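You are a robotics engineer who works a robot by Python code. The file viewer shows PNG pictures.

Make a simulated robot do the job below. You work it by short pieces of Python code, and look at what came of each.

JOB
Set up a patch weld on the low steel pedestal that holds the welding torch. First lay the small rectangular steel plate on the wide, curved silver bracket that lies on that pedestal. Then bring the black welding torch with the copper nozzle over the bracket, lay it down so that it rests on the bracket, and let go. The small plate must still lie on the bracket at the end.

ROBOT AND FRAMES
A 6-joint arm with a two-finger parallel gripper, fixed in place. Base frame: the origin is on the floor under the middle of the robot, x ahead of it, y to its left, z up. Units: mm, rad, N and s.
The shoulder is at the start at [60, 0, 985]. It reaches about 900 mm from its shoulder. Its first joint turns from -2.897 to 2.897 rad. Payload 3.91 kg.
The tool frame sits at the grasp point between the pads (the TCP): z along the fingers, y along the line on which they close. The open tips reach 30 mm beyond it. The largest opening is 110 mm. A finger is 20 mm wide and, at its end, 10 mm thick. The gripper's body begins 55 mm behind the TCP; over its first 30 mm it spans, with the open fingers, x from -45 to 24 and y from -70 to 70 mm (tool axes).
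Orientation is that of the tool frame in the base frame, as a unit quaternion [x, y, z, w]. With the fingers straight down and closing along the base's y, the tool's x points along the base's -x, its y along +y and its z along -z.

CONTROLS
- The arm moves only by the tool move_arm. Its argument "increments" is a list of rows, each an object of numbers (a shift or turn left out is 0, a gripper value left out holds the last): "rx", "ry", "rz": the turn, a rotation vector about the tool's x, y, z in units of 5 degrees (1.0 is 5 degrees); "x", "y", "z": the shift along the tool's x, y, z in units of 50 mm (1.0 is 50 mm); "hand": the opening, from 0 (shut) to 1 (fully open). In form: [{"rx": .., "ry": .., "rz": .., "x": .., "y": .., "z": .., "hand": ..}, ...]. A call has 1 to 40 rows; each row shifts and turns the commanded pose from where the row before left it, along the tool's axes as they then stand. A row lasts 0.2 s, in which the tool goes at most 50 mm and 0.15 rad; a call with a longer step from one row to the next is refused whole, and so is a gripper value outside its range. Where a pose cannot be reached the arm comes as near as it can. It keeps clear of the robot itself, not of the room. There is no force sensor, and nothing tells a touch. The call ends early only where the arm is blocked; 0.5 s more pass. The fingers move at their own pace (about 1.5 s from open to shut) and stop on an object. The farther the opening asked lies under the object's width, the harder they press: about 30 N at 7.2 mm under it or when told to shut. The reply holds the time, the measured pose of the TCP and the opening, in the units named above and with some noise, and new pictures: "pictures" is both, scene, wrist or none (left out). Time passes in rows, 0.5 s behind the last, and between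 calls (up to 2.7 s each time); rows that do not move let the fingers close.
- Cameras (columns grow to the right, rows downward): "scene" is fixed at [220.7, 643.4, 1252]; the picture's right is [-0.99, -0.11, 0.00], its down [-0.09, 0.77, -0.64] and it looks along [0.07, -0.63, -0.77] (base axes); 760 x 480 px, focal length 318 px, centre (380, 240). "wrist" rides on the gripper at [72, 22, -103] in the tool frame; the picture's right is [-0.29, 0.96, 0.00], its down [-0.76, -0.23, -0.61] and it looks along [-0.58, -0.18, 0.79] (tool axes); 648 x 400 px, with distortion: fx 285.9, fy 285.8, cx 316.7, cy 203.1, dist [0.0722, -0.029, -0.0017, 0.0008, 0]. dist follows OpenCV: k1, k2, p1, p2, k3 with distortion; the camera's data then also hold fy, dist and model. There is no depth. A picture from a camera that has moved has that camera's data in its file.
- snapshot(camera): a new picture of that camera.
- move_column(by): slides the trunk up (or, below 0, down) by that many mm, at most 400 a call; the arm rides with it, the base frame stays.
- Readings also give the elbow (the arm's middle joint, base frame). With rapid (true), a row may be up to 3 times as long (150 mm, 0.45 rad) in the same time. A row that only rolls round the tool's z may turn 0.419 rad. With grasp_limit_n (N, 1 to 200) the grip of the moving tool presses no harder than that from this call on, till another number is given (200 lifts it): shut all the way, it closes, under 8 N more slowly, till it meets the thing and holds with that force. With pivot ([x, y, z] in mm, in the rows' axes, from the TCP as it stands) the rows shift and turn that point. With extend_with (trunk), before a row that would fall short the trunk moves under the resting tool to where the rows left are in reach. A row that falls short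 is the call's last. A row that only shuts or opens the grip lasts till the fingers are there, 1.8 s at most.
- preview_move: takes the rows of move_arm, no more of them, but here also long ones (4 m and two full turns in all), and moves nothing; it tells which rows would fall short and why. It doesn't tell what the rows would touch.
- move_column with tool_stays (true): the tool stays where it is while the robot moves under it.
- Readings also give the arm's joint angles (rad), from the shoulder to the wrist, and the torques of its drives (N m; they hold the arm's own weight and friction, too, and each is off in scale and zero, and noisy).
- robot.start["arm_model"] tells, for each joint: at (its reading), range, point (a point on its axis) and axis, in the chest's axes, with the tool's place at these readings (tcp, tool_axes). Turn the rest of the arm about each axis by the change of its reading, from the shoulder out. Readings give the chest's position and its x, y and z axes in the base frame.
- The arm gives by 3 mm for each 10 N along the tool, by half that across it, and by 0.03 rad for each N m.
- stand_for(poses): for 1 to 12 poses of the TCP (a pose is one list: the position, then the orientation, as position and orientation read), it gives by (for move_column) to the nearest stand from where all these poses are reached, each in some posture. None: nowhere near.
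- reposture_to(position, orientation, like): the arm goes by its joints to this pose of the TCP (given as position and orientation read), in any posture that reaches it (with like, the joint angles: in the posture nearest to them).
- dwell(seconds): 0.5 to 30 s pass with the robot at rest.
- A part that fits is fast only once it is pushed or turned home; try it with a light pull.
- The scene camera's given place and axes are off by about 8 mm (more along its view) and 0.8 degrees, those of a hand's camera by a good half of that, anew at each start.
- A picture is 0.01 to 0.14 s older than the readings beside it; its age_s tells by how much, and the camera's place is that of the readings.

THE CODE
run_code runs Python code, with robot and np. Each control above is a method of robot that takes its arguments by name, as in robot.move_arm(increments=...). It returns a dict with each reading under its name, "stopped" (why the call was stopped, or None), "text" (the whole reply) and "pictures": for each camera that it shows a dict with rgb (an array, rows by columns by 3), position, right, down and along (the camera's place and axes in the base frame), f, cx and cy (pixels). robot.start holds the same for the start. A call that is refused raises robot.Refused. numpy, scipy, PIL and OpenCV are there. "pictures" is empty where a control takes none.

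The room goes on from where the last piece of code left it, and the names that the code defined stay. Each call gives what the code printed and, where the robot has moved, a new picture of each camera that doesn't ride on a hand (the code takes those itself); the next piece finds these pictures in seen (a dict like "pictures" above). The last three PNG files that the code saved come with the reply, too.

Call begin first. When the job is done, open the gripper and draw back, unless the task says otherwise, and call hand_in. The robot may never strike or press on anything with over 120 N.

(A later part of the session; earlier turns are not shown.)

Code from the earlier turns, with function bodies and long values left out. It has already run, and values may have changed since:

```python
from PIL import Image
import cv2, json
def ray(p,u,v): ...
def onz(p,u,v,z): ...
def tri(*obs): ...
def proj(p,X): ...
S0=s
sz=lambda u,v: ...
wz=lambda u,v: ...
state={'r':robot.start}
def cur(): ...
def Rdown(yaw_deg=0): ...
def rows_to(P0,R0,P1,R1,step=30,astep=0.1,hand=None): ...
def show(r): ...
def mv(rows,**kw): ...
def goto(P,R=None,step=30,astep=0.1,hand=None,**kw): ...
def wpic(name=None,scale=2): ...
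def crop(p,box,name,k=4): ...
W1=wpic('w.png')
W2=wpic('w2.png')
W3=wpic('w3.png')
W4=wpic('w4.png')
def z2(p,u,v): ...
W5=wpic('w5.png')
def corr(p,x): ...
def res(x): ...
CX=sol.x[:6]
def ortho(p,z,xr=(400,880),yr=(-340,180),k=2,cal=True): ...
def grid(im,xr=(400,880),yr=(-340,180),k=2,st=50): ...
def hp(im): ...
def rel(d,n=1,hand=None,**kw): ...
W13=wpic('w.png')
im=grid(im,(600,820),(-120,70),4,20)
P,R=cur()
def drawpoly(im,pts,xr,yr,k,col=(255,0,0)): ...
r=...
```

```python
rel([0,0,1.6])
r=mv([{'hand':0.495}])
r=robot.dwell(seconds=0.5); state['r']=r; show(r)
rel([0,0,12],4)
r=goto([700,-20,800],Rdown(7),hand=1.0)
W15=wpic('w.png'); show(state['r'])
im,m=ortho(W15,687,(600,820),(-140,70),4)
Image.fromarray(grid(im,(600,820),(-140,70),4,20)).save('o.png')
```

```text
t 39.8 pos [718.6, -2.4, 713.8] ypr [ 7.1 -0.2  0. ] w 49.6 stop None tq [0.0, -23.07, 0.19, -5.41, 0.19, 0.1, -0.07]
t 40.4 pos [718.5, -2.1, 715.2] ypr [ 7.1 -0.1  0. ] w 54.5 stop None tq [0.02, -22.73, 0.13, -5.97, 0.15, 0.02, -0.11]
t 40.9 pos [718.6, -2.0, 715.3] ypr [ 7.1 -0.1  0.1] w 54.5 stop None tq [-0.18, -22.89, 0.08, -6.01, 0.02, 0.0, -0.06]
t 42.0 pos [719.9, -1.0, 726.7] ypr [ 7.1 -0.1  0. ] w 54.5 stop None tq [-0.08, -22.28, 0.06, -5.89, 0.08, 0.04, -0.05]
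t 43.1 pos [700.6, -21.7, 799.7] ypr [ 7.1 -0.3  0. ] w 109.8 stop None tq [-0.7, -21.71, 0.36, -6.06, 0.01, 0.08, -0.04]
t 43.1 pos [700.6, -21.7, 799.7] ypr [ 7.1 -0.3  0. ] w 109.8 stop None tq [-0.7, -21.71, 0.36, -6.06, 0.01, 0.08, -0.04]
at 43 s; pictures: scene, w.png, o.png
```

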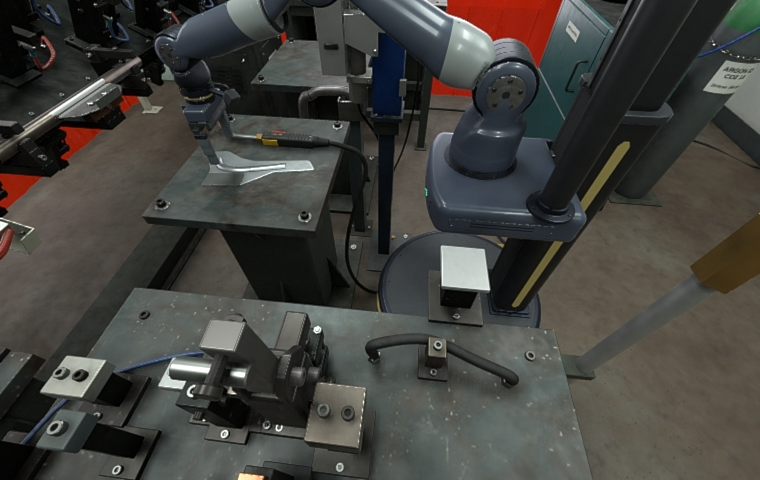

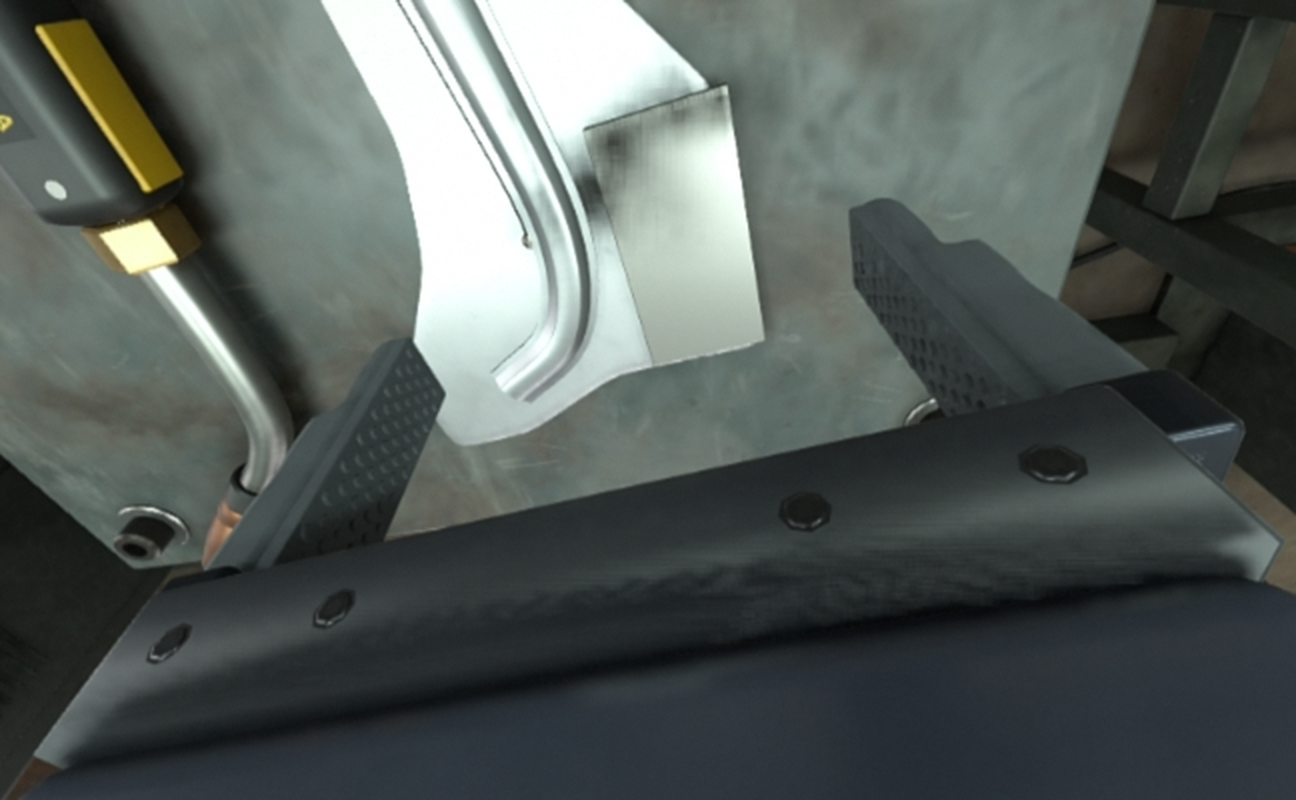

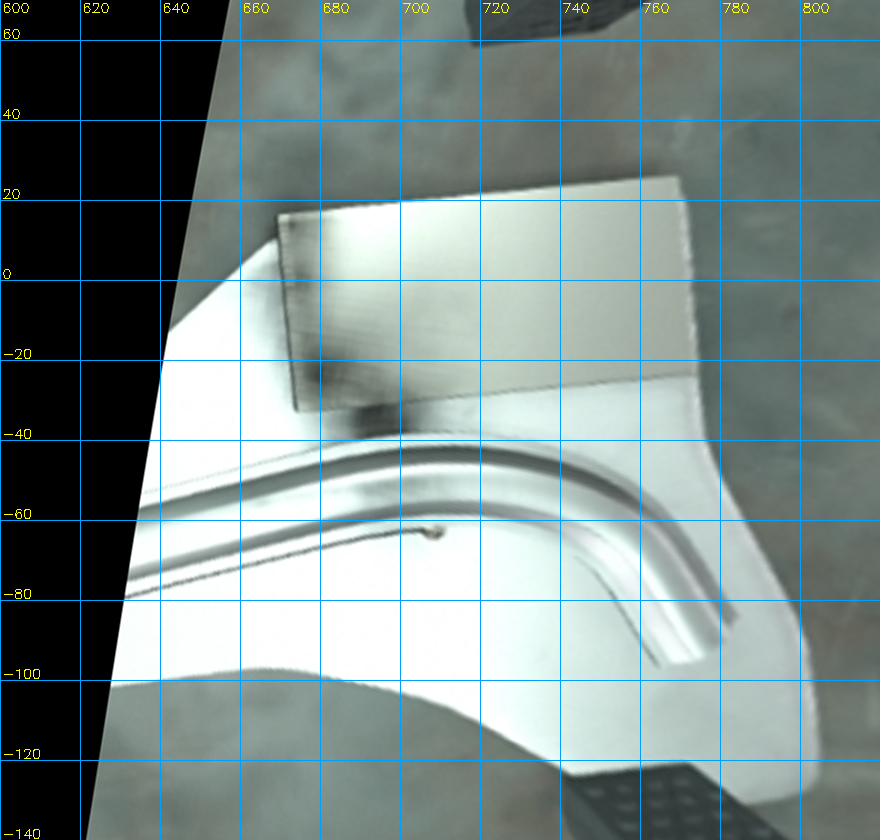

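```python
r=goto([790,-190,830],Rdown(0))
print(r['text'])
W16=wpic('w1.png')
r=goto([580,-170,830],Rdown(0))
W17=wpic('w2.png')
r=goto([500,-170,860],Rdown(0))
W18=wpic('w3.png')
```

```text
t 44.4 pos [749.5, -118.2, 813.1] ypr [ 2.9 -0.1  0.5] w 109.8 stop None tq [-0.48, -24.31, 0.09, -6.54, 0.01, -0.12, 0.02]
time: 44.4
position: [749.5, -118.2, 813.1]
orientation: [-0.025, 1.0, 0.004, 0.001]
gripper_width: 109.8
joint angles: [0.171, 1.503, 0.0, 0.037, 0.009, 1.599, -0.223]
joint torques: [-0.48, -24.31, 0.09, -6.54, 0.01, -0.12, 0.02]
elbow: [417.1, -60.4, 1037.2]
out of reach, approached as far as the arm can: row 5 (row 5: joint 3 at its end (1 is at the shoulder); short by 29.0 mm and 0.017 rad)
joints allow a turn about the tool's z of: [3.142, -2.793]
trunk travel left (down, up): [-425.0, 165.0]
chest position: [1.0, 0.5, 983.9]
chest axes: [[1.0, 0.0, -0.0015], [0.0, 1.0, -0.0001], [0.0015, 0.0001, 1.0]]
t 46.2 pos [578.4, -168.7, 832.5] ypr [ 0.2 -0.2  0. ] w 109.8 stop None tq [-0.15, -18.14, -0.03, -5.74, -0.03, 0.02, -0.02]
t 47.1 pos [501.5, -169.4, 858.9] ypr [-0.1  0.1 -0.1] w 109.8 stop None tq [-0.16, -15.66, 0.19, -5.06, -0.01, 0.05, -0.02]
at 47 s; pictures: scene, w1.png, w2.png, w3.png
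```

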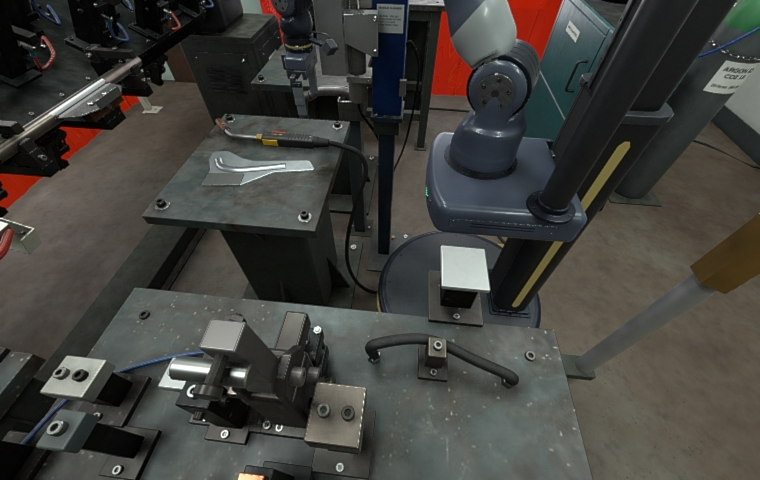

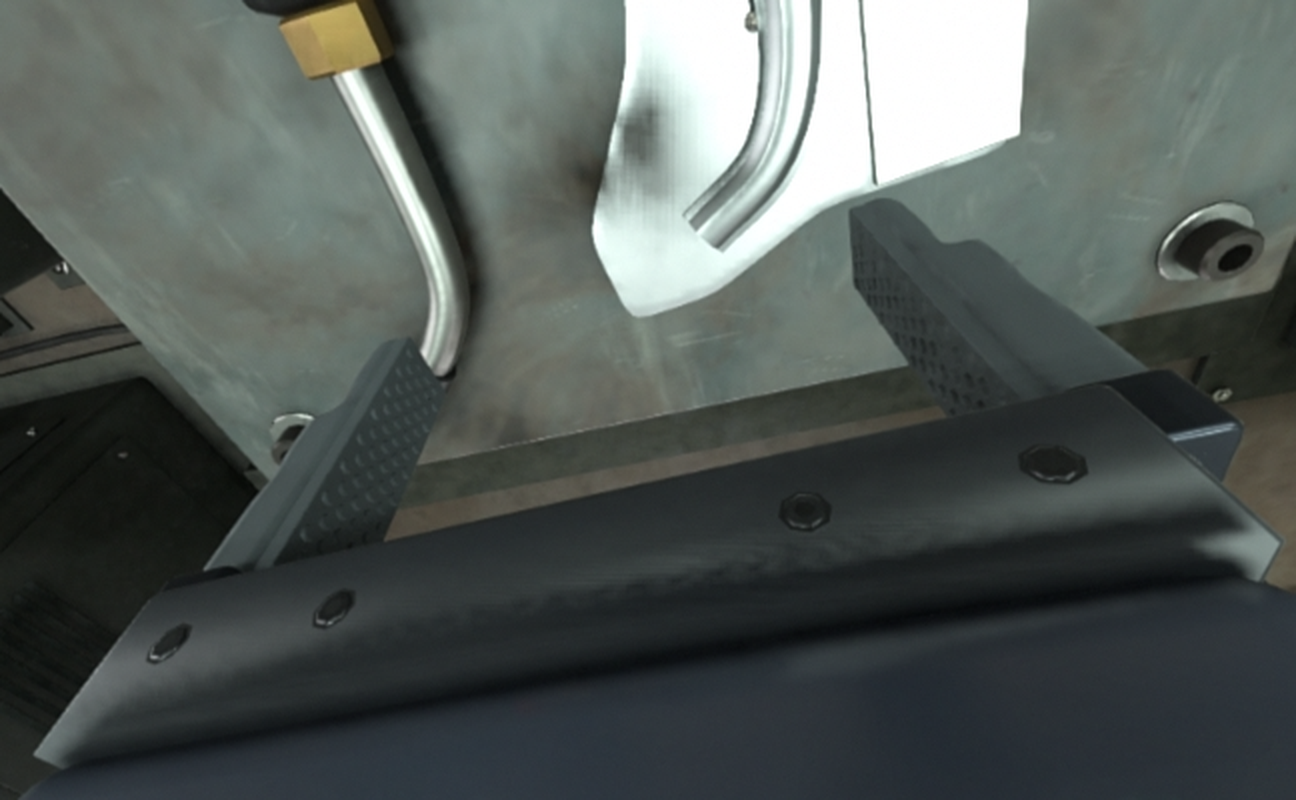

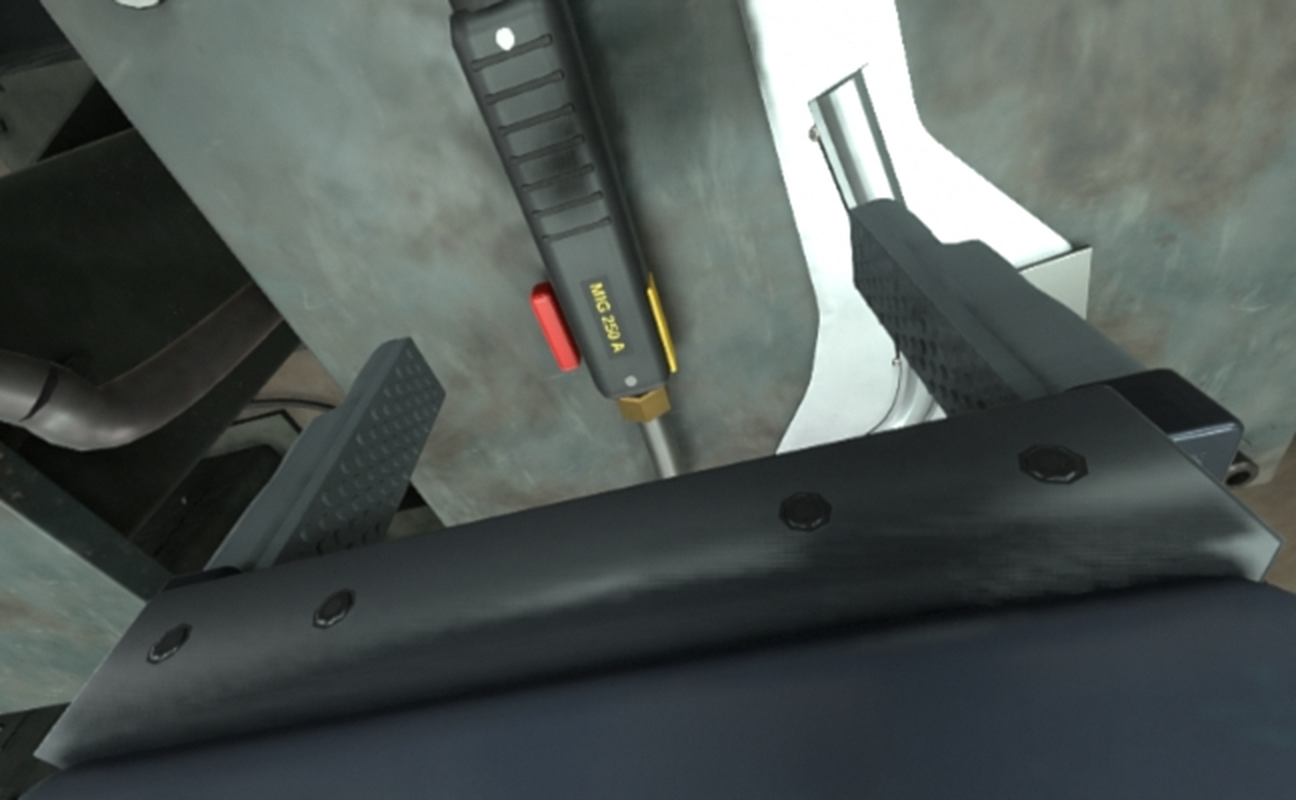

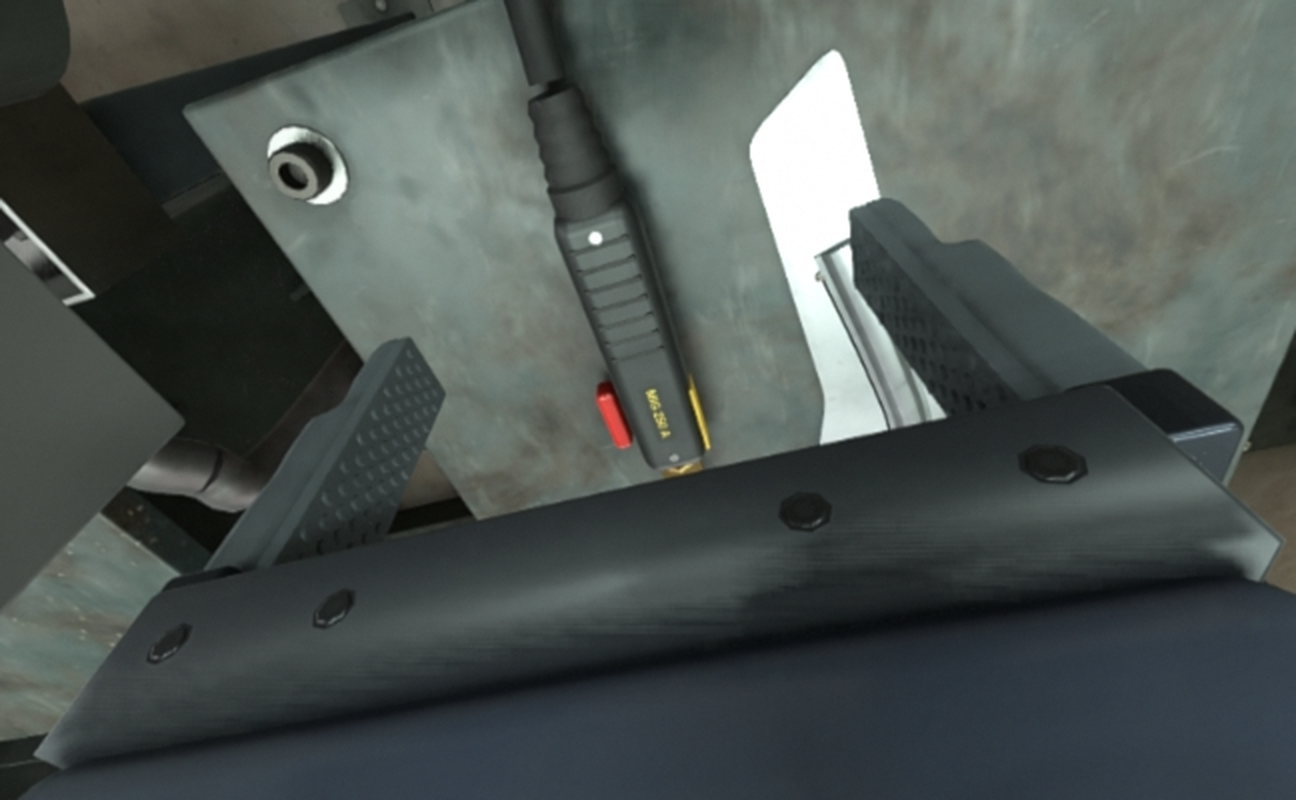

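```python
def T(*o): return tri(*[(corr(p,CX),u/2-.25,v/2-.25) for p,u,v in o])
print('screw front',T((W17,630,381),(W18,674,457),(W4,614,209),(W3,267,254),(W15,55,189)))
print('screw rear',T((W17,505,39),(W18,595,238),(W1,157,205)))
print('trig rear',T((W17,540,287),(W18,603,384),(W4,492,76),(W3,114,130)))
print('trig front',T((W17,568,368),(W18,622,445),(W4,537,199),(W3,200,242)))
print('yel rear top',T((W15,38,26),(W3,251,117),(W2,35,277),(W4,634,63)))
print('yel front top',T((W15,146,192),(W3,333,246),(W2,125,371),(W4,668,201)))
print('bead end L',T((W16,683,215),(W5,200,122),(W15,492,373)))
print('bead end R',T((W16,724,252),(W5,219,190),(W15,533,402)))
crop(W5,(70,30,190,120),'a.png',8)
crop(W16,(310,70,430,160),'b.png',8)
im,m=ortho(W17,700,(460,760),(-260,-40),3)
im2,m2=ortho(W17,717,(460,760),(-260,-40),3)
Image.fromarray(np.vstack([grid(im,(460,760),(-260,-40),3,20)[240:],grid(im2,(460,760),(-260,-40),3,20)[240:]])).save('o.png')
```

```text
screw front (array([ 658.4, -191.4,  717.1]), array([1. , 1.1, 0.7, 1.3, 0.9]))
screw rear (array([ 520.4, -191.7,  715. ]), array([0.9, 0.8, 0.5]))
trig rear (array([ 609. , -218.9,  701.7]), array([1.5, 2.8, 1.8, 3.2]))
trig front (array([ 649.5, -219.8,  706.7]), array([0.8, 1.9, 1.8, 0.8]))
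yel rear top (array([ 619.7, -171.4,  708. ]), array([1.2, 1.2, 0.2, 0.3]))
yel front top (array([ 664.3, -171.8,  709.7]), array([1.3, 1.1, 0.4, 0.3]))
bead end L (array([769.5, -96.2, 680.2]), array([1.1, 3.4, 2.4]))
bead end R (array([788.9, -82.4, 680.8]), array([0.5, 2.5, 2.1]))
at 47 s; pictures: a.png, b.png, o.png
```

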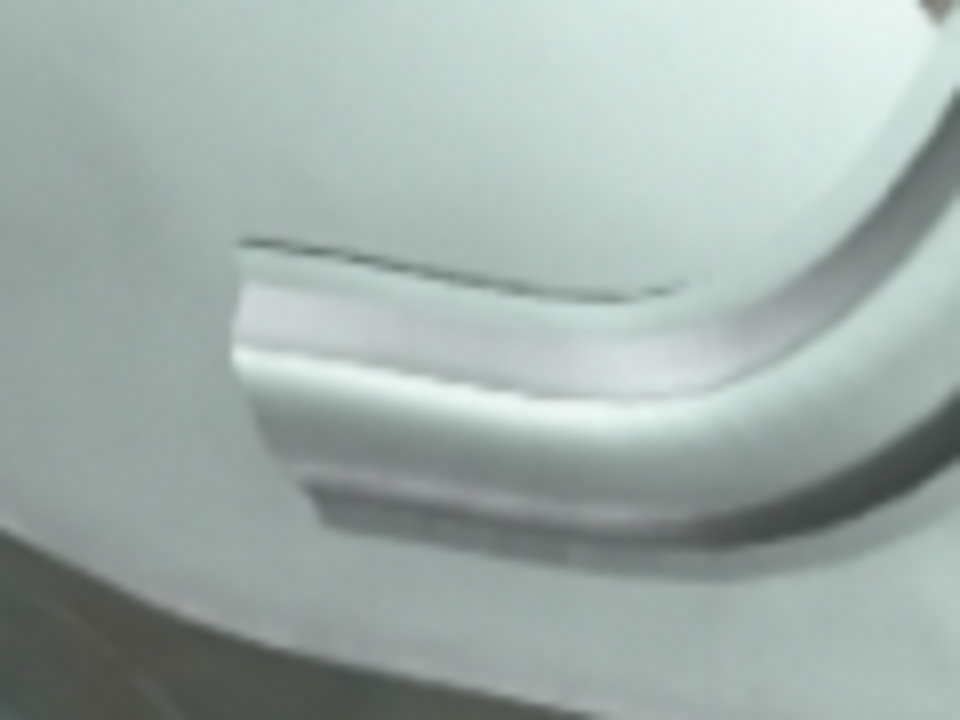

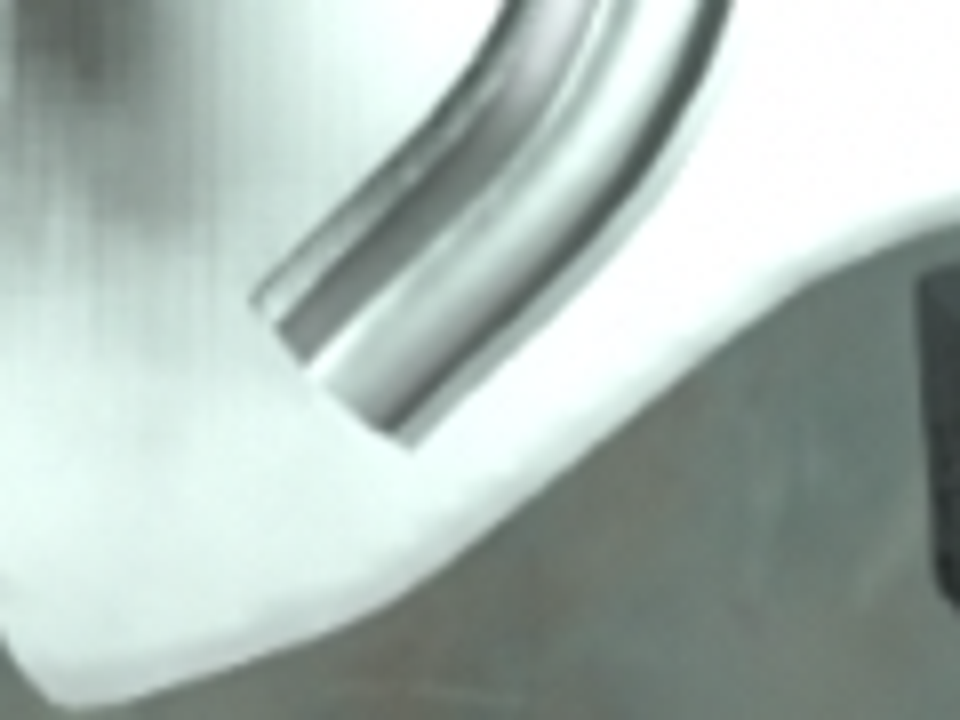

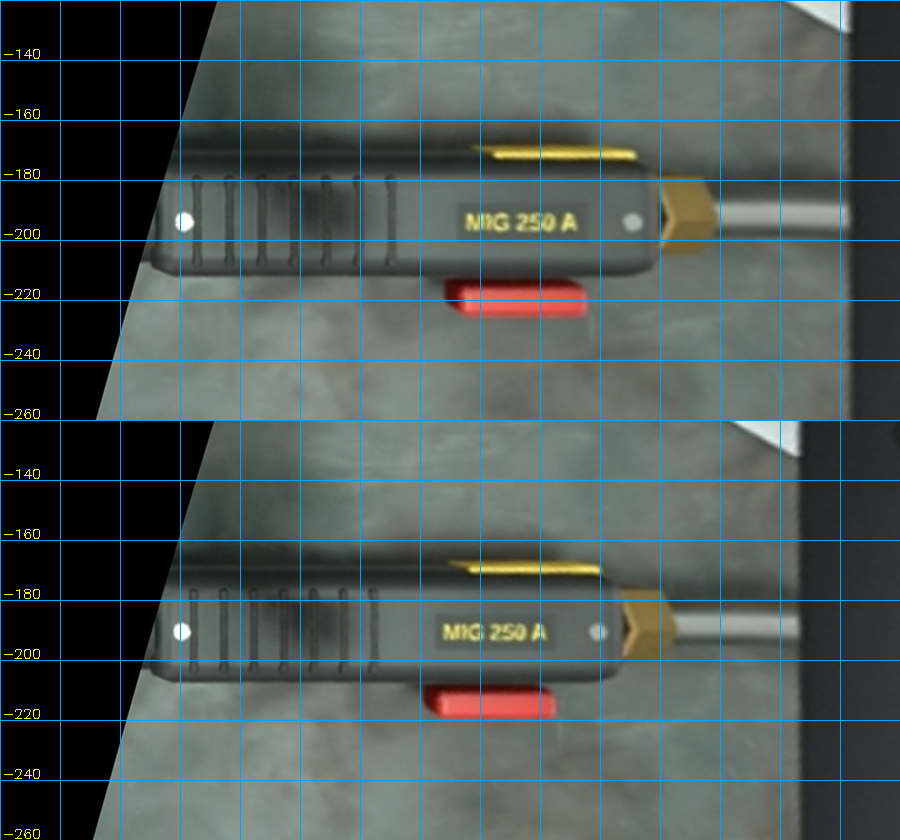

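```python
r=goto([591,-191,790],Rdown(0),hand=0.62)
r=goto([591,-191,755],Rdown(0),step=15)
Wa=wpic('w1.png')
r=goto([591,-191,719],Rdown(0),step=8)
r=robot.dwell(seconds=0.5); state['r']=r; show(r)
W19=wpic('w2.png')
```

```text
t 48.7 pos [590.9, -192.2, 790.9] ypr [-0.2  0.1 -0.1] w 67.7 stop None tq [0.21, -19.02, 0.34, -5.31, 0.14, 0.01, -0.12]
t 49.7 pos [590.8, -190.1, 755.6] ypr [ 0.1 -0.  -0.1] w 67.7 stop None tq [0.01, -19.32, 0.25, -5.05, 0.04, 0.07, -0.06]
t 51.0 pos [589.8, -192.3, 718.3] ypr [ 0.1 -0.  -0.1] w 67.7 stop None tq [-0.5, -20.29, 0.28, -4.32, 0.06, -0.1, -0.07]
t 51.5 pos [589.8, -192.3, 718.6] ypr [ 0.1 -0.  -0.1] w 67.7 stop None tq [-0.03, -20.29, 0.25, -4.7, 0.03, 0.0, -0.07]
at 51 s; pictures: scene, w1.png, w2.png
```

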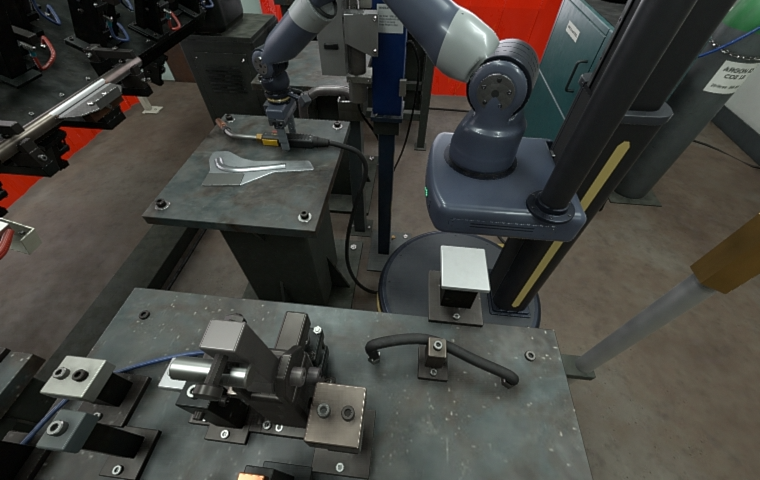

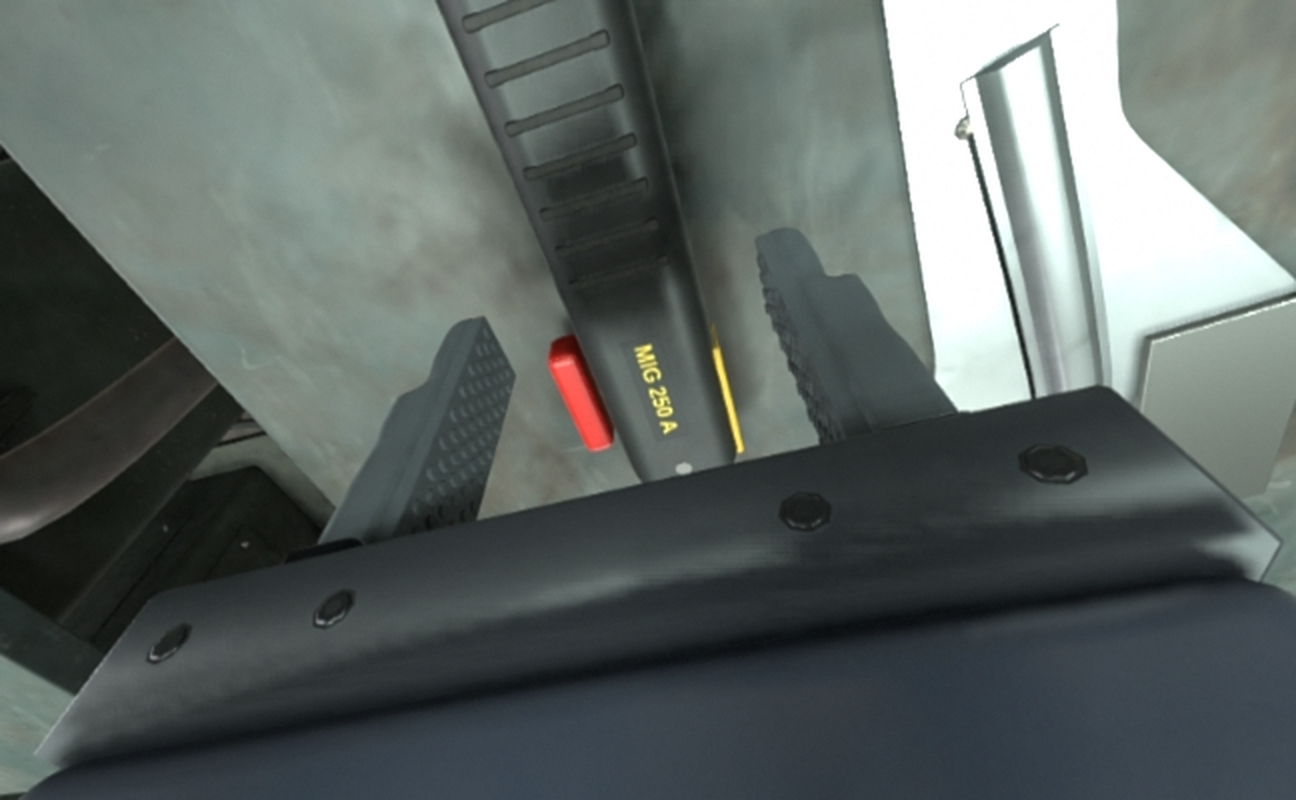

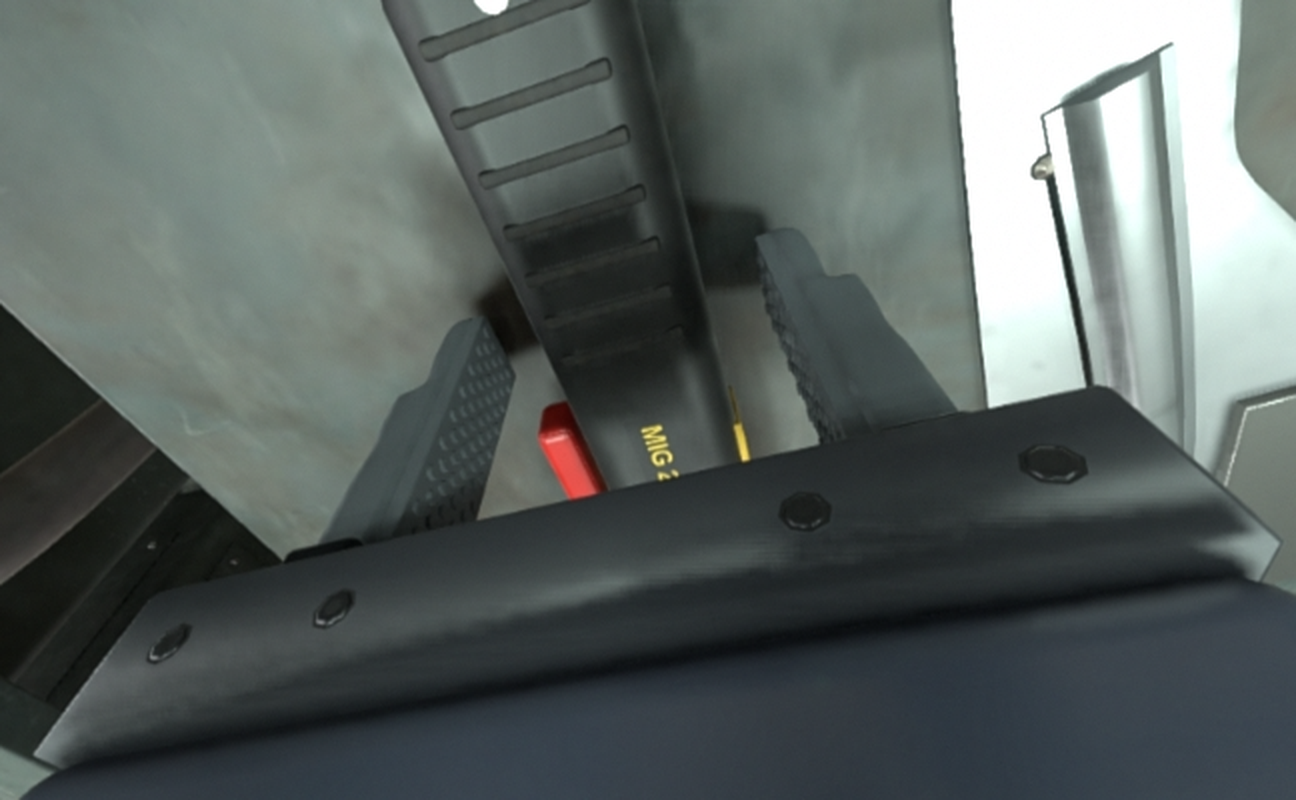

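```python
def avg(n=6):
    tq=[];ps=[]
    for i in range(n):
        r=robot.dwell(seconds=0.5); tq.append(r['joint torques']); ps.append(r['position'])
    state['r']=dict(r,position=np.mean(ps,0).tolist())
    print('avg pos',np.mean(ps,0),'tq',np.mean(tq,0).round(2).tolist(),'w',r['gripper_width']); return np.mean(tq,0)
rel([0,1,-2.5],2)
tq0=avg()
r=mv([{'hand':0.0}],grasp_limit_n=200)
r=robot.dwell(seconds=0.5); state['r']=r; show(r)
W20=wpic('w1.png')
rel([0,0,20],8)
tq1=avg()
W21=wpic('w2.png')
s=robot.snapshot(camera='scene')['pictures']['scene']; crop(s,(180,80,400,220),'s.png',5)
```

```text
t 52.2 pos [590.3, -191.2, 715.0] ypr [ 0.1 -0.  -0.1] w 67.7 stop None tq [-0.48, -19.74, 0.18, -4.29, 0.03, -0.06, -0.04]
avg pos [ 590.6 -191.4  715.3] tq [-0.29, -20.04, 0.15, -4.53, 0.06, -0.02, -0.06] w 67.7
t 56.1 pos [591.3, -191.0, 716.4] ypr [ 0.1  0.  -0. ] w 40.0 stop None tq [0.29, -18.9, 0.23, -3.96, -0.1, 0.03, -0.06]
t 56.6 pos [591.3, -191.0, 716.4] ypr [ 0.1  0.  -0. ] w 40.0 stop None tq [0.48, -18.83, 0.22, -3.62, 0.07, -0.23, -0.19]
t 58.5 pos [590.8, -190.2, 735.4] ypr [ 0.1  0.  -0. ] w 39.9 stop None tq [0.19, -20.09, 0.14, -4.78, -0.12, 0.06, 0.01]
avg pos [ 590.8 -190.2  735.4] tq [0.51, -19.99, 0.23, -4.74, -0.09, 0.01, -0.06] w 39.8
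at 62 s; pictures: scene, w1.png, w2.png, s.png
```

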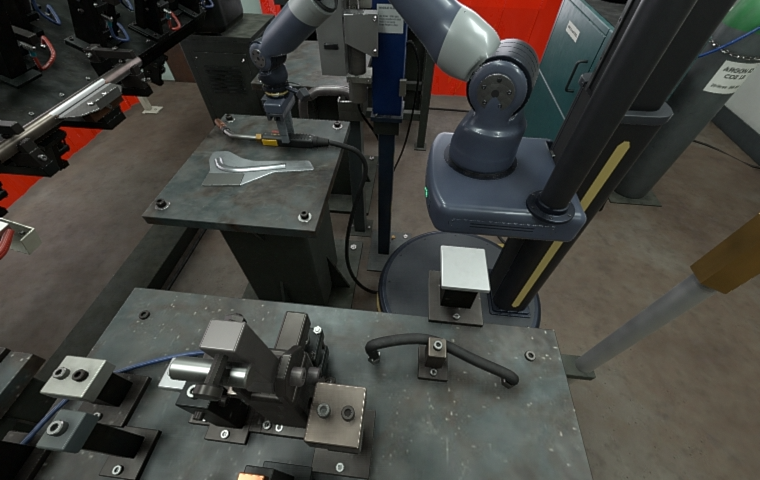

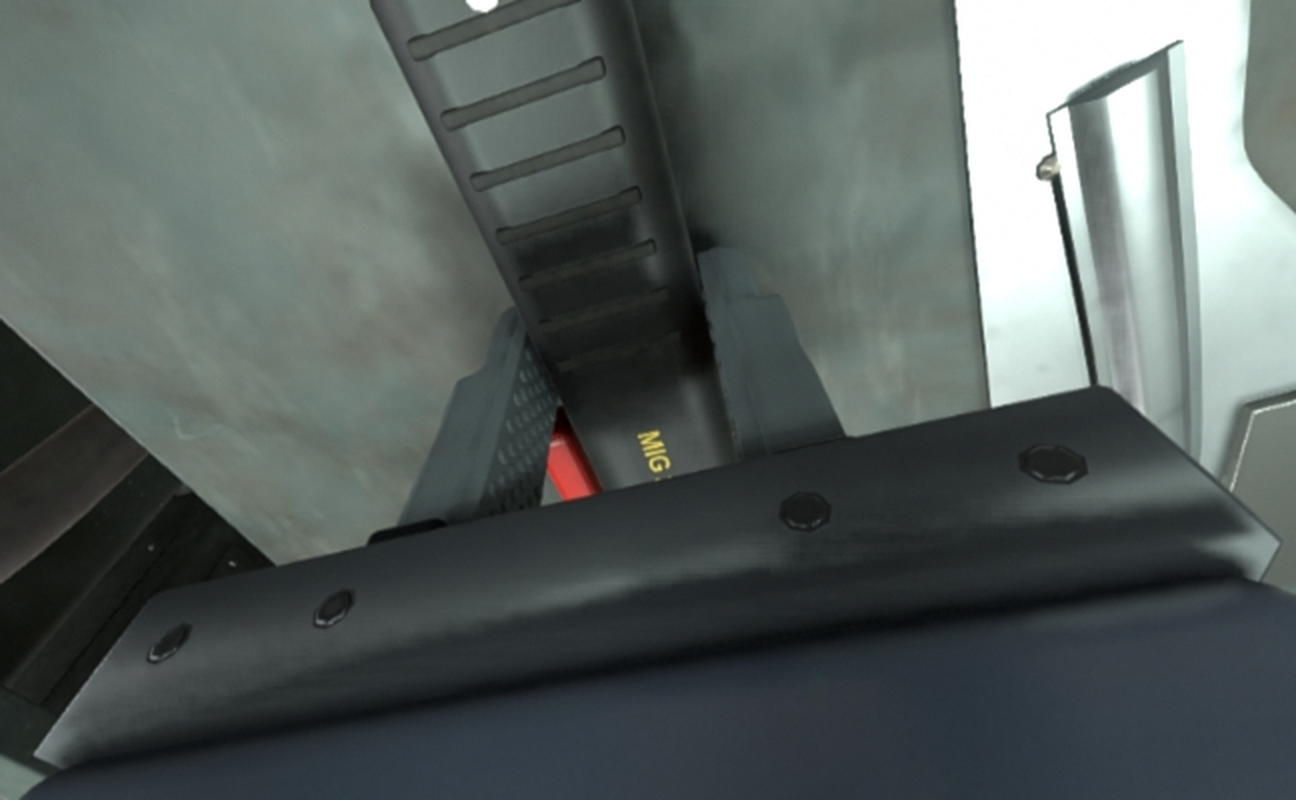

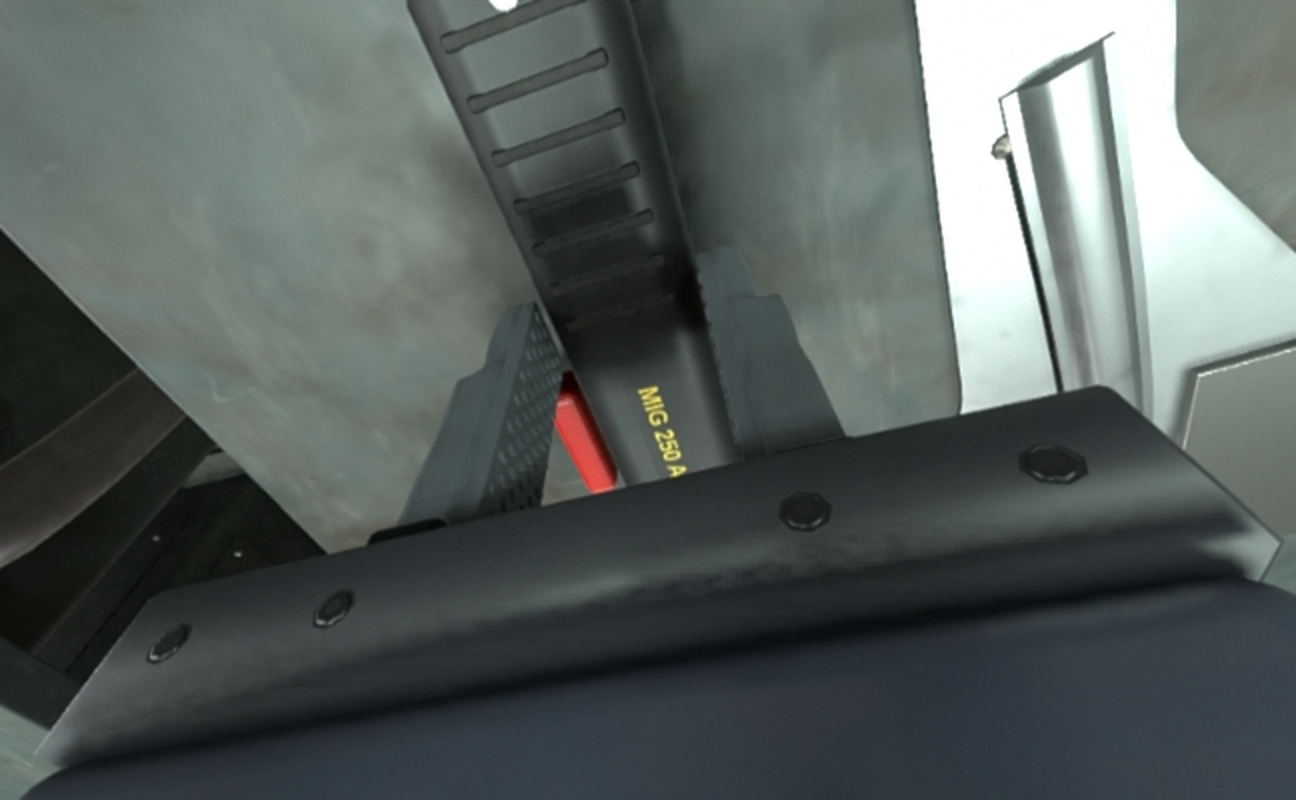

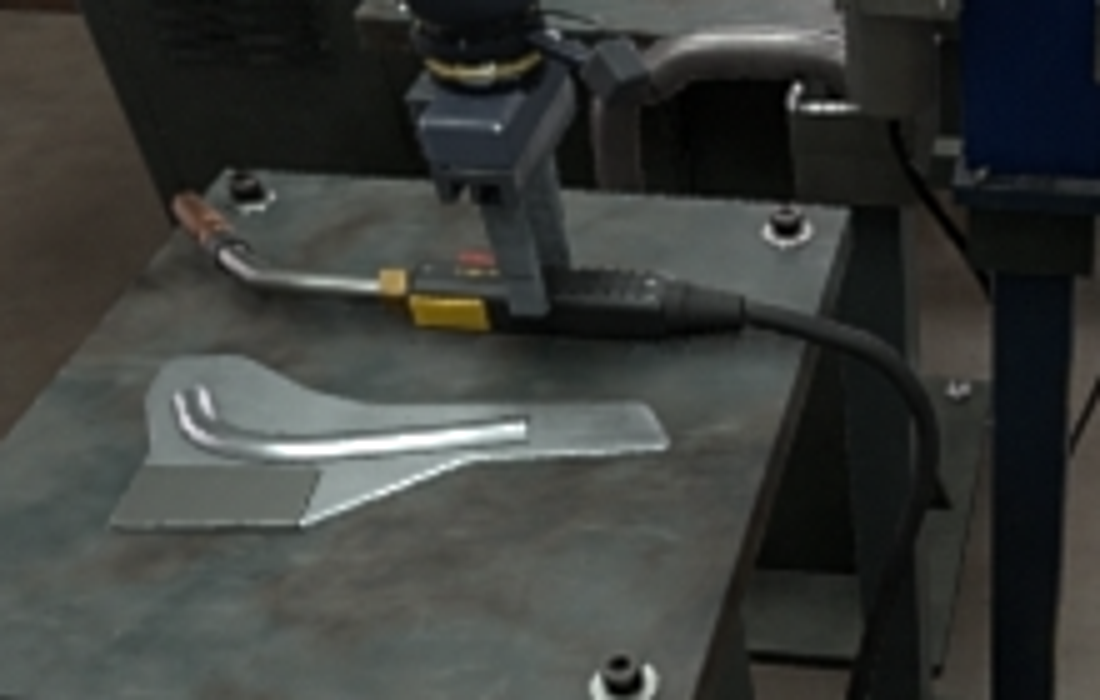

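```python
print(state['r']['text'])
ims=[]
for p in (W19,W20,W21):
    im,m=ortho(p,716,(500,680),(-240,-140),5); ims.append(grid(im,(500,680),(-240,-140),5,20))
Image.fromarray(np.vstack(ims)).save('o.png')
a=Image.fromarray(S0['rgb']).crop((200,100,380,170)).resize((1080,420),Image.BICUBIC)
b=Image.fromarray(s['rgb']).crop((200,100,380,170)).resize((1080,420),Image.BICUBIC)
Image.fromarray(np.vstack([np.array(a),np.array(b)])).save('s.png')
crop(W21,(220,100,420,260),'c.png',6)
```

```text
time: 61.6
position: [590.7, -190.2, 735.4]
orientation: [-0.001, 1.0, 0.0, 0.0]
gripper_width: 39.8
joint angles: [0.346, 1.122, 0.0, 1.103, 0.0, 0.915, -0.349]
joint torques: [0.53, -20.08, 0.27, -4.57, -0.03, -0.07, -0.07]
elbow: [356.9, -109.6, 1168.9]
trunk travel left (down, up): [-425.0, 165.0]
chest position: [-0.1, 0.2, 984.4]
chest axes: [[1.0, 0.0, -0.0012], [0.0, 1.0, 0.0], [0.0012, 0.0, 1.0]]
at 62 s; pictures: o.png, s.png, c.png
```

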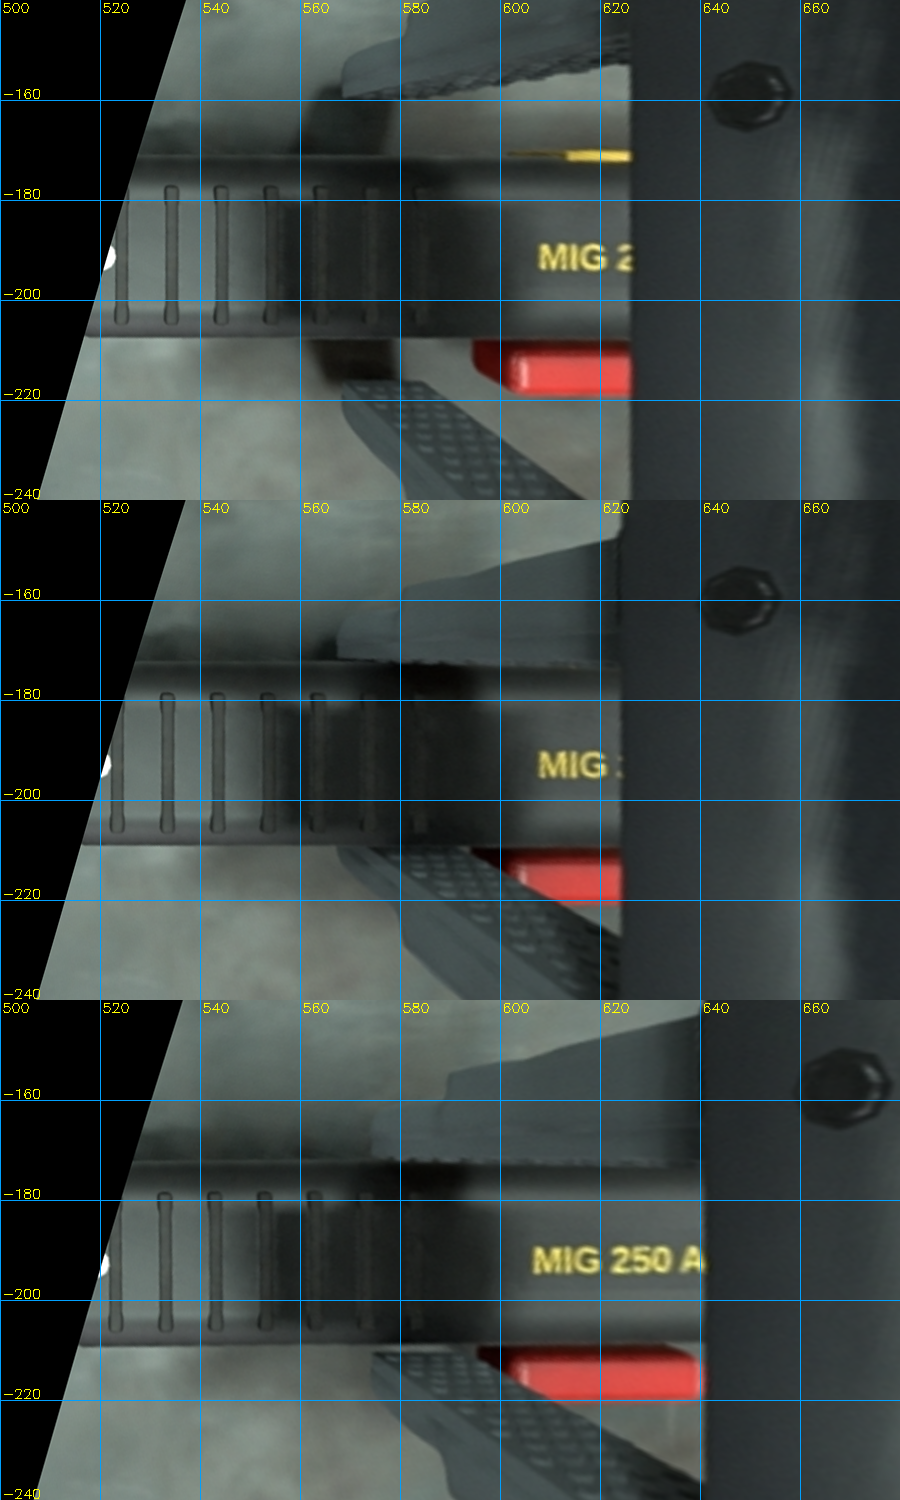

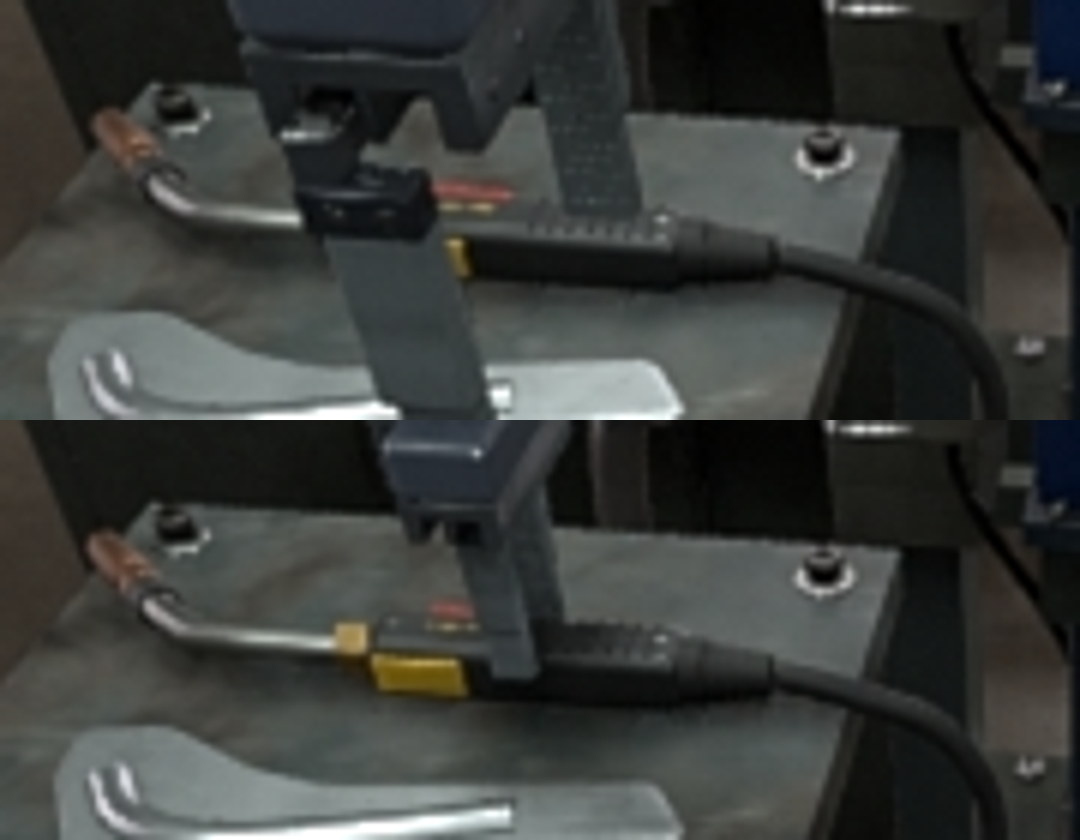

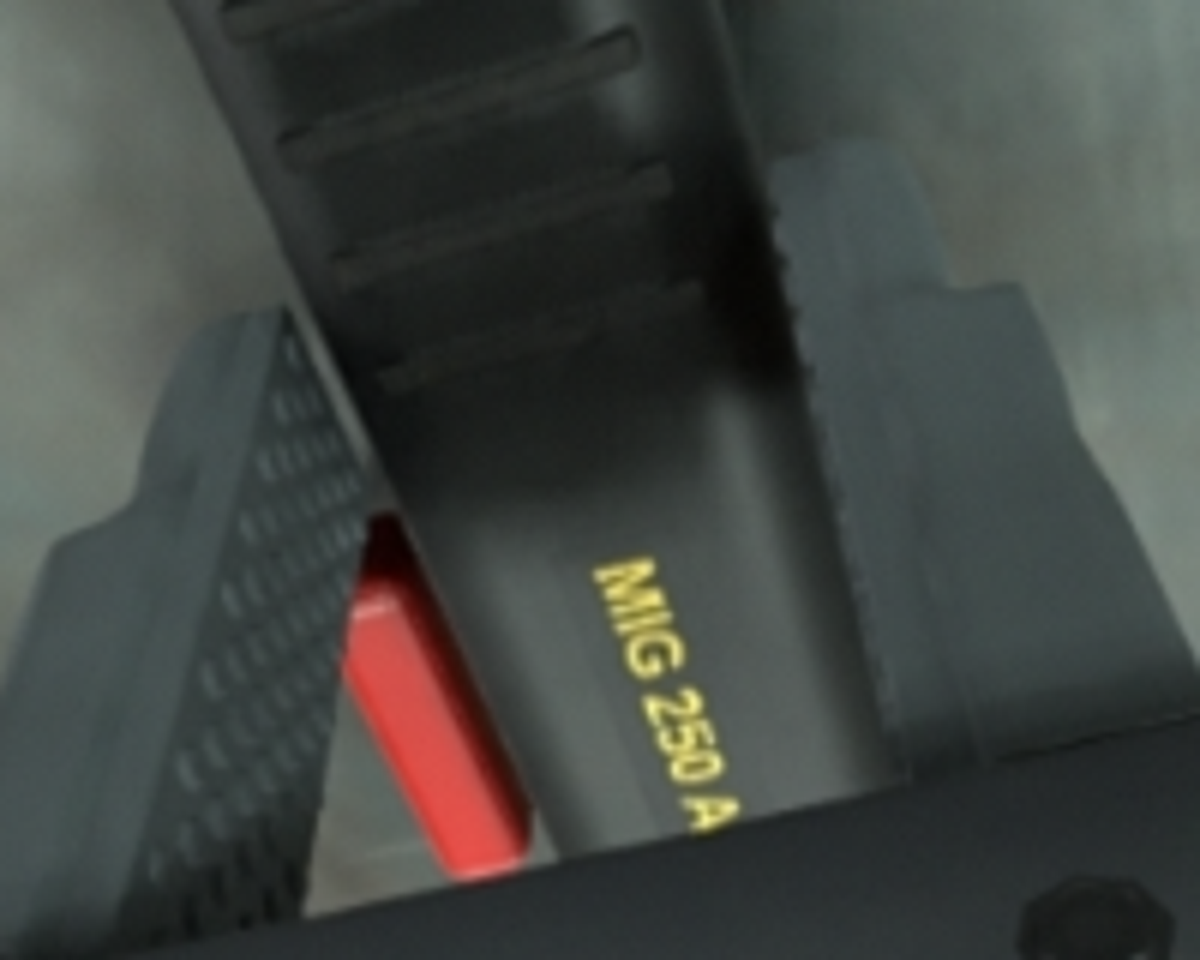

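```python
r=mv([{'hand':0.55}])
rel([0,-1.5,-20],5)
tq0=avg(3)
r=mv([{'hand':0.0}]+[{'hand':0.0,'z':0.0}]*5,grasp_limit_n=30)
print(r['text'])
tq=avg(3)
W22=wpic('w1.png')
crop(W22,(220,100,420,260),'c.png',6)
```

```text
t 62.3 pos [590.5, -190.5, 735.7] ypr [ 0.1  0.1 -0. ] w 60.9 stop None tq [-0.26, -19.45, 0.43, -4.95, 0.05, 0.04, -0.08]
t 63.6 pos [589.4, -193.3, 717.8] ypr [0.1 0.2 0.1] w 60.9 stop None tq [0.11, -20.34, 0.11, -4.75, 0.08, -0.09, -0.11]
avg pos [ 589.8 -193.6  717.6] tq [-0.26, -20.07, 0.28, -4.54, 0.07, -0.02, -0.07] w 60.9
t 66.9 pos [591.1, -192.5, 717.5] ypr [ 0.2 -0.1  0. ] w 39.8 stop None tq [0.61, -20.18, 0.23, -4.47, 0.01, -0.2, -0.08]
time: 66.9
position: [591.1, -192.5, 717.5]
orientation: [-0.002, 1.0, 0.0, 0.001]
gripper_width: 39.8
joint angles: [0.351, 1.161, 0.0, 1.094, 0.003, 0.885, -0.358]
joint torques: [0.61, -20.18, 0.23, -4.47, 0.01, -0.2, -0.08]
elbow: [362.5, -111.7, 1161.9]
joints allow a turn about the tool's z of: [3.316, -2.618]
trunk travel left (down, up): [-425.0, 165.0]
chest position: [-0.1, 0.2, 984.4]
chest axes: [[1.0, 0.0, -0.0012], [0.0, 1.0, 0.0], [0.0012, 0.0, 1.0]]
avg pos [ 591.1 -192.5  717.5] tq [0.49, -20.16, 0.16, -4.72, -0.1, 0.02, 0.02] w 39.8
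at 68 s; pictures: scene, w1.png, c.png
```

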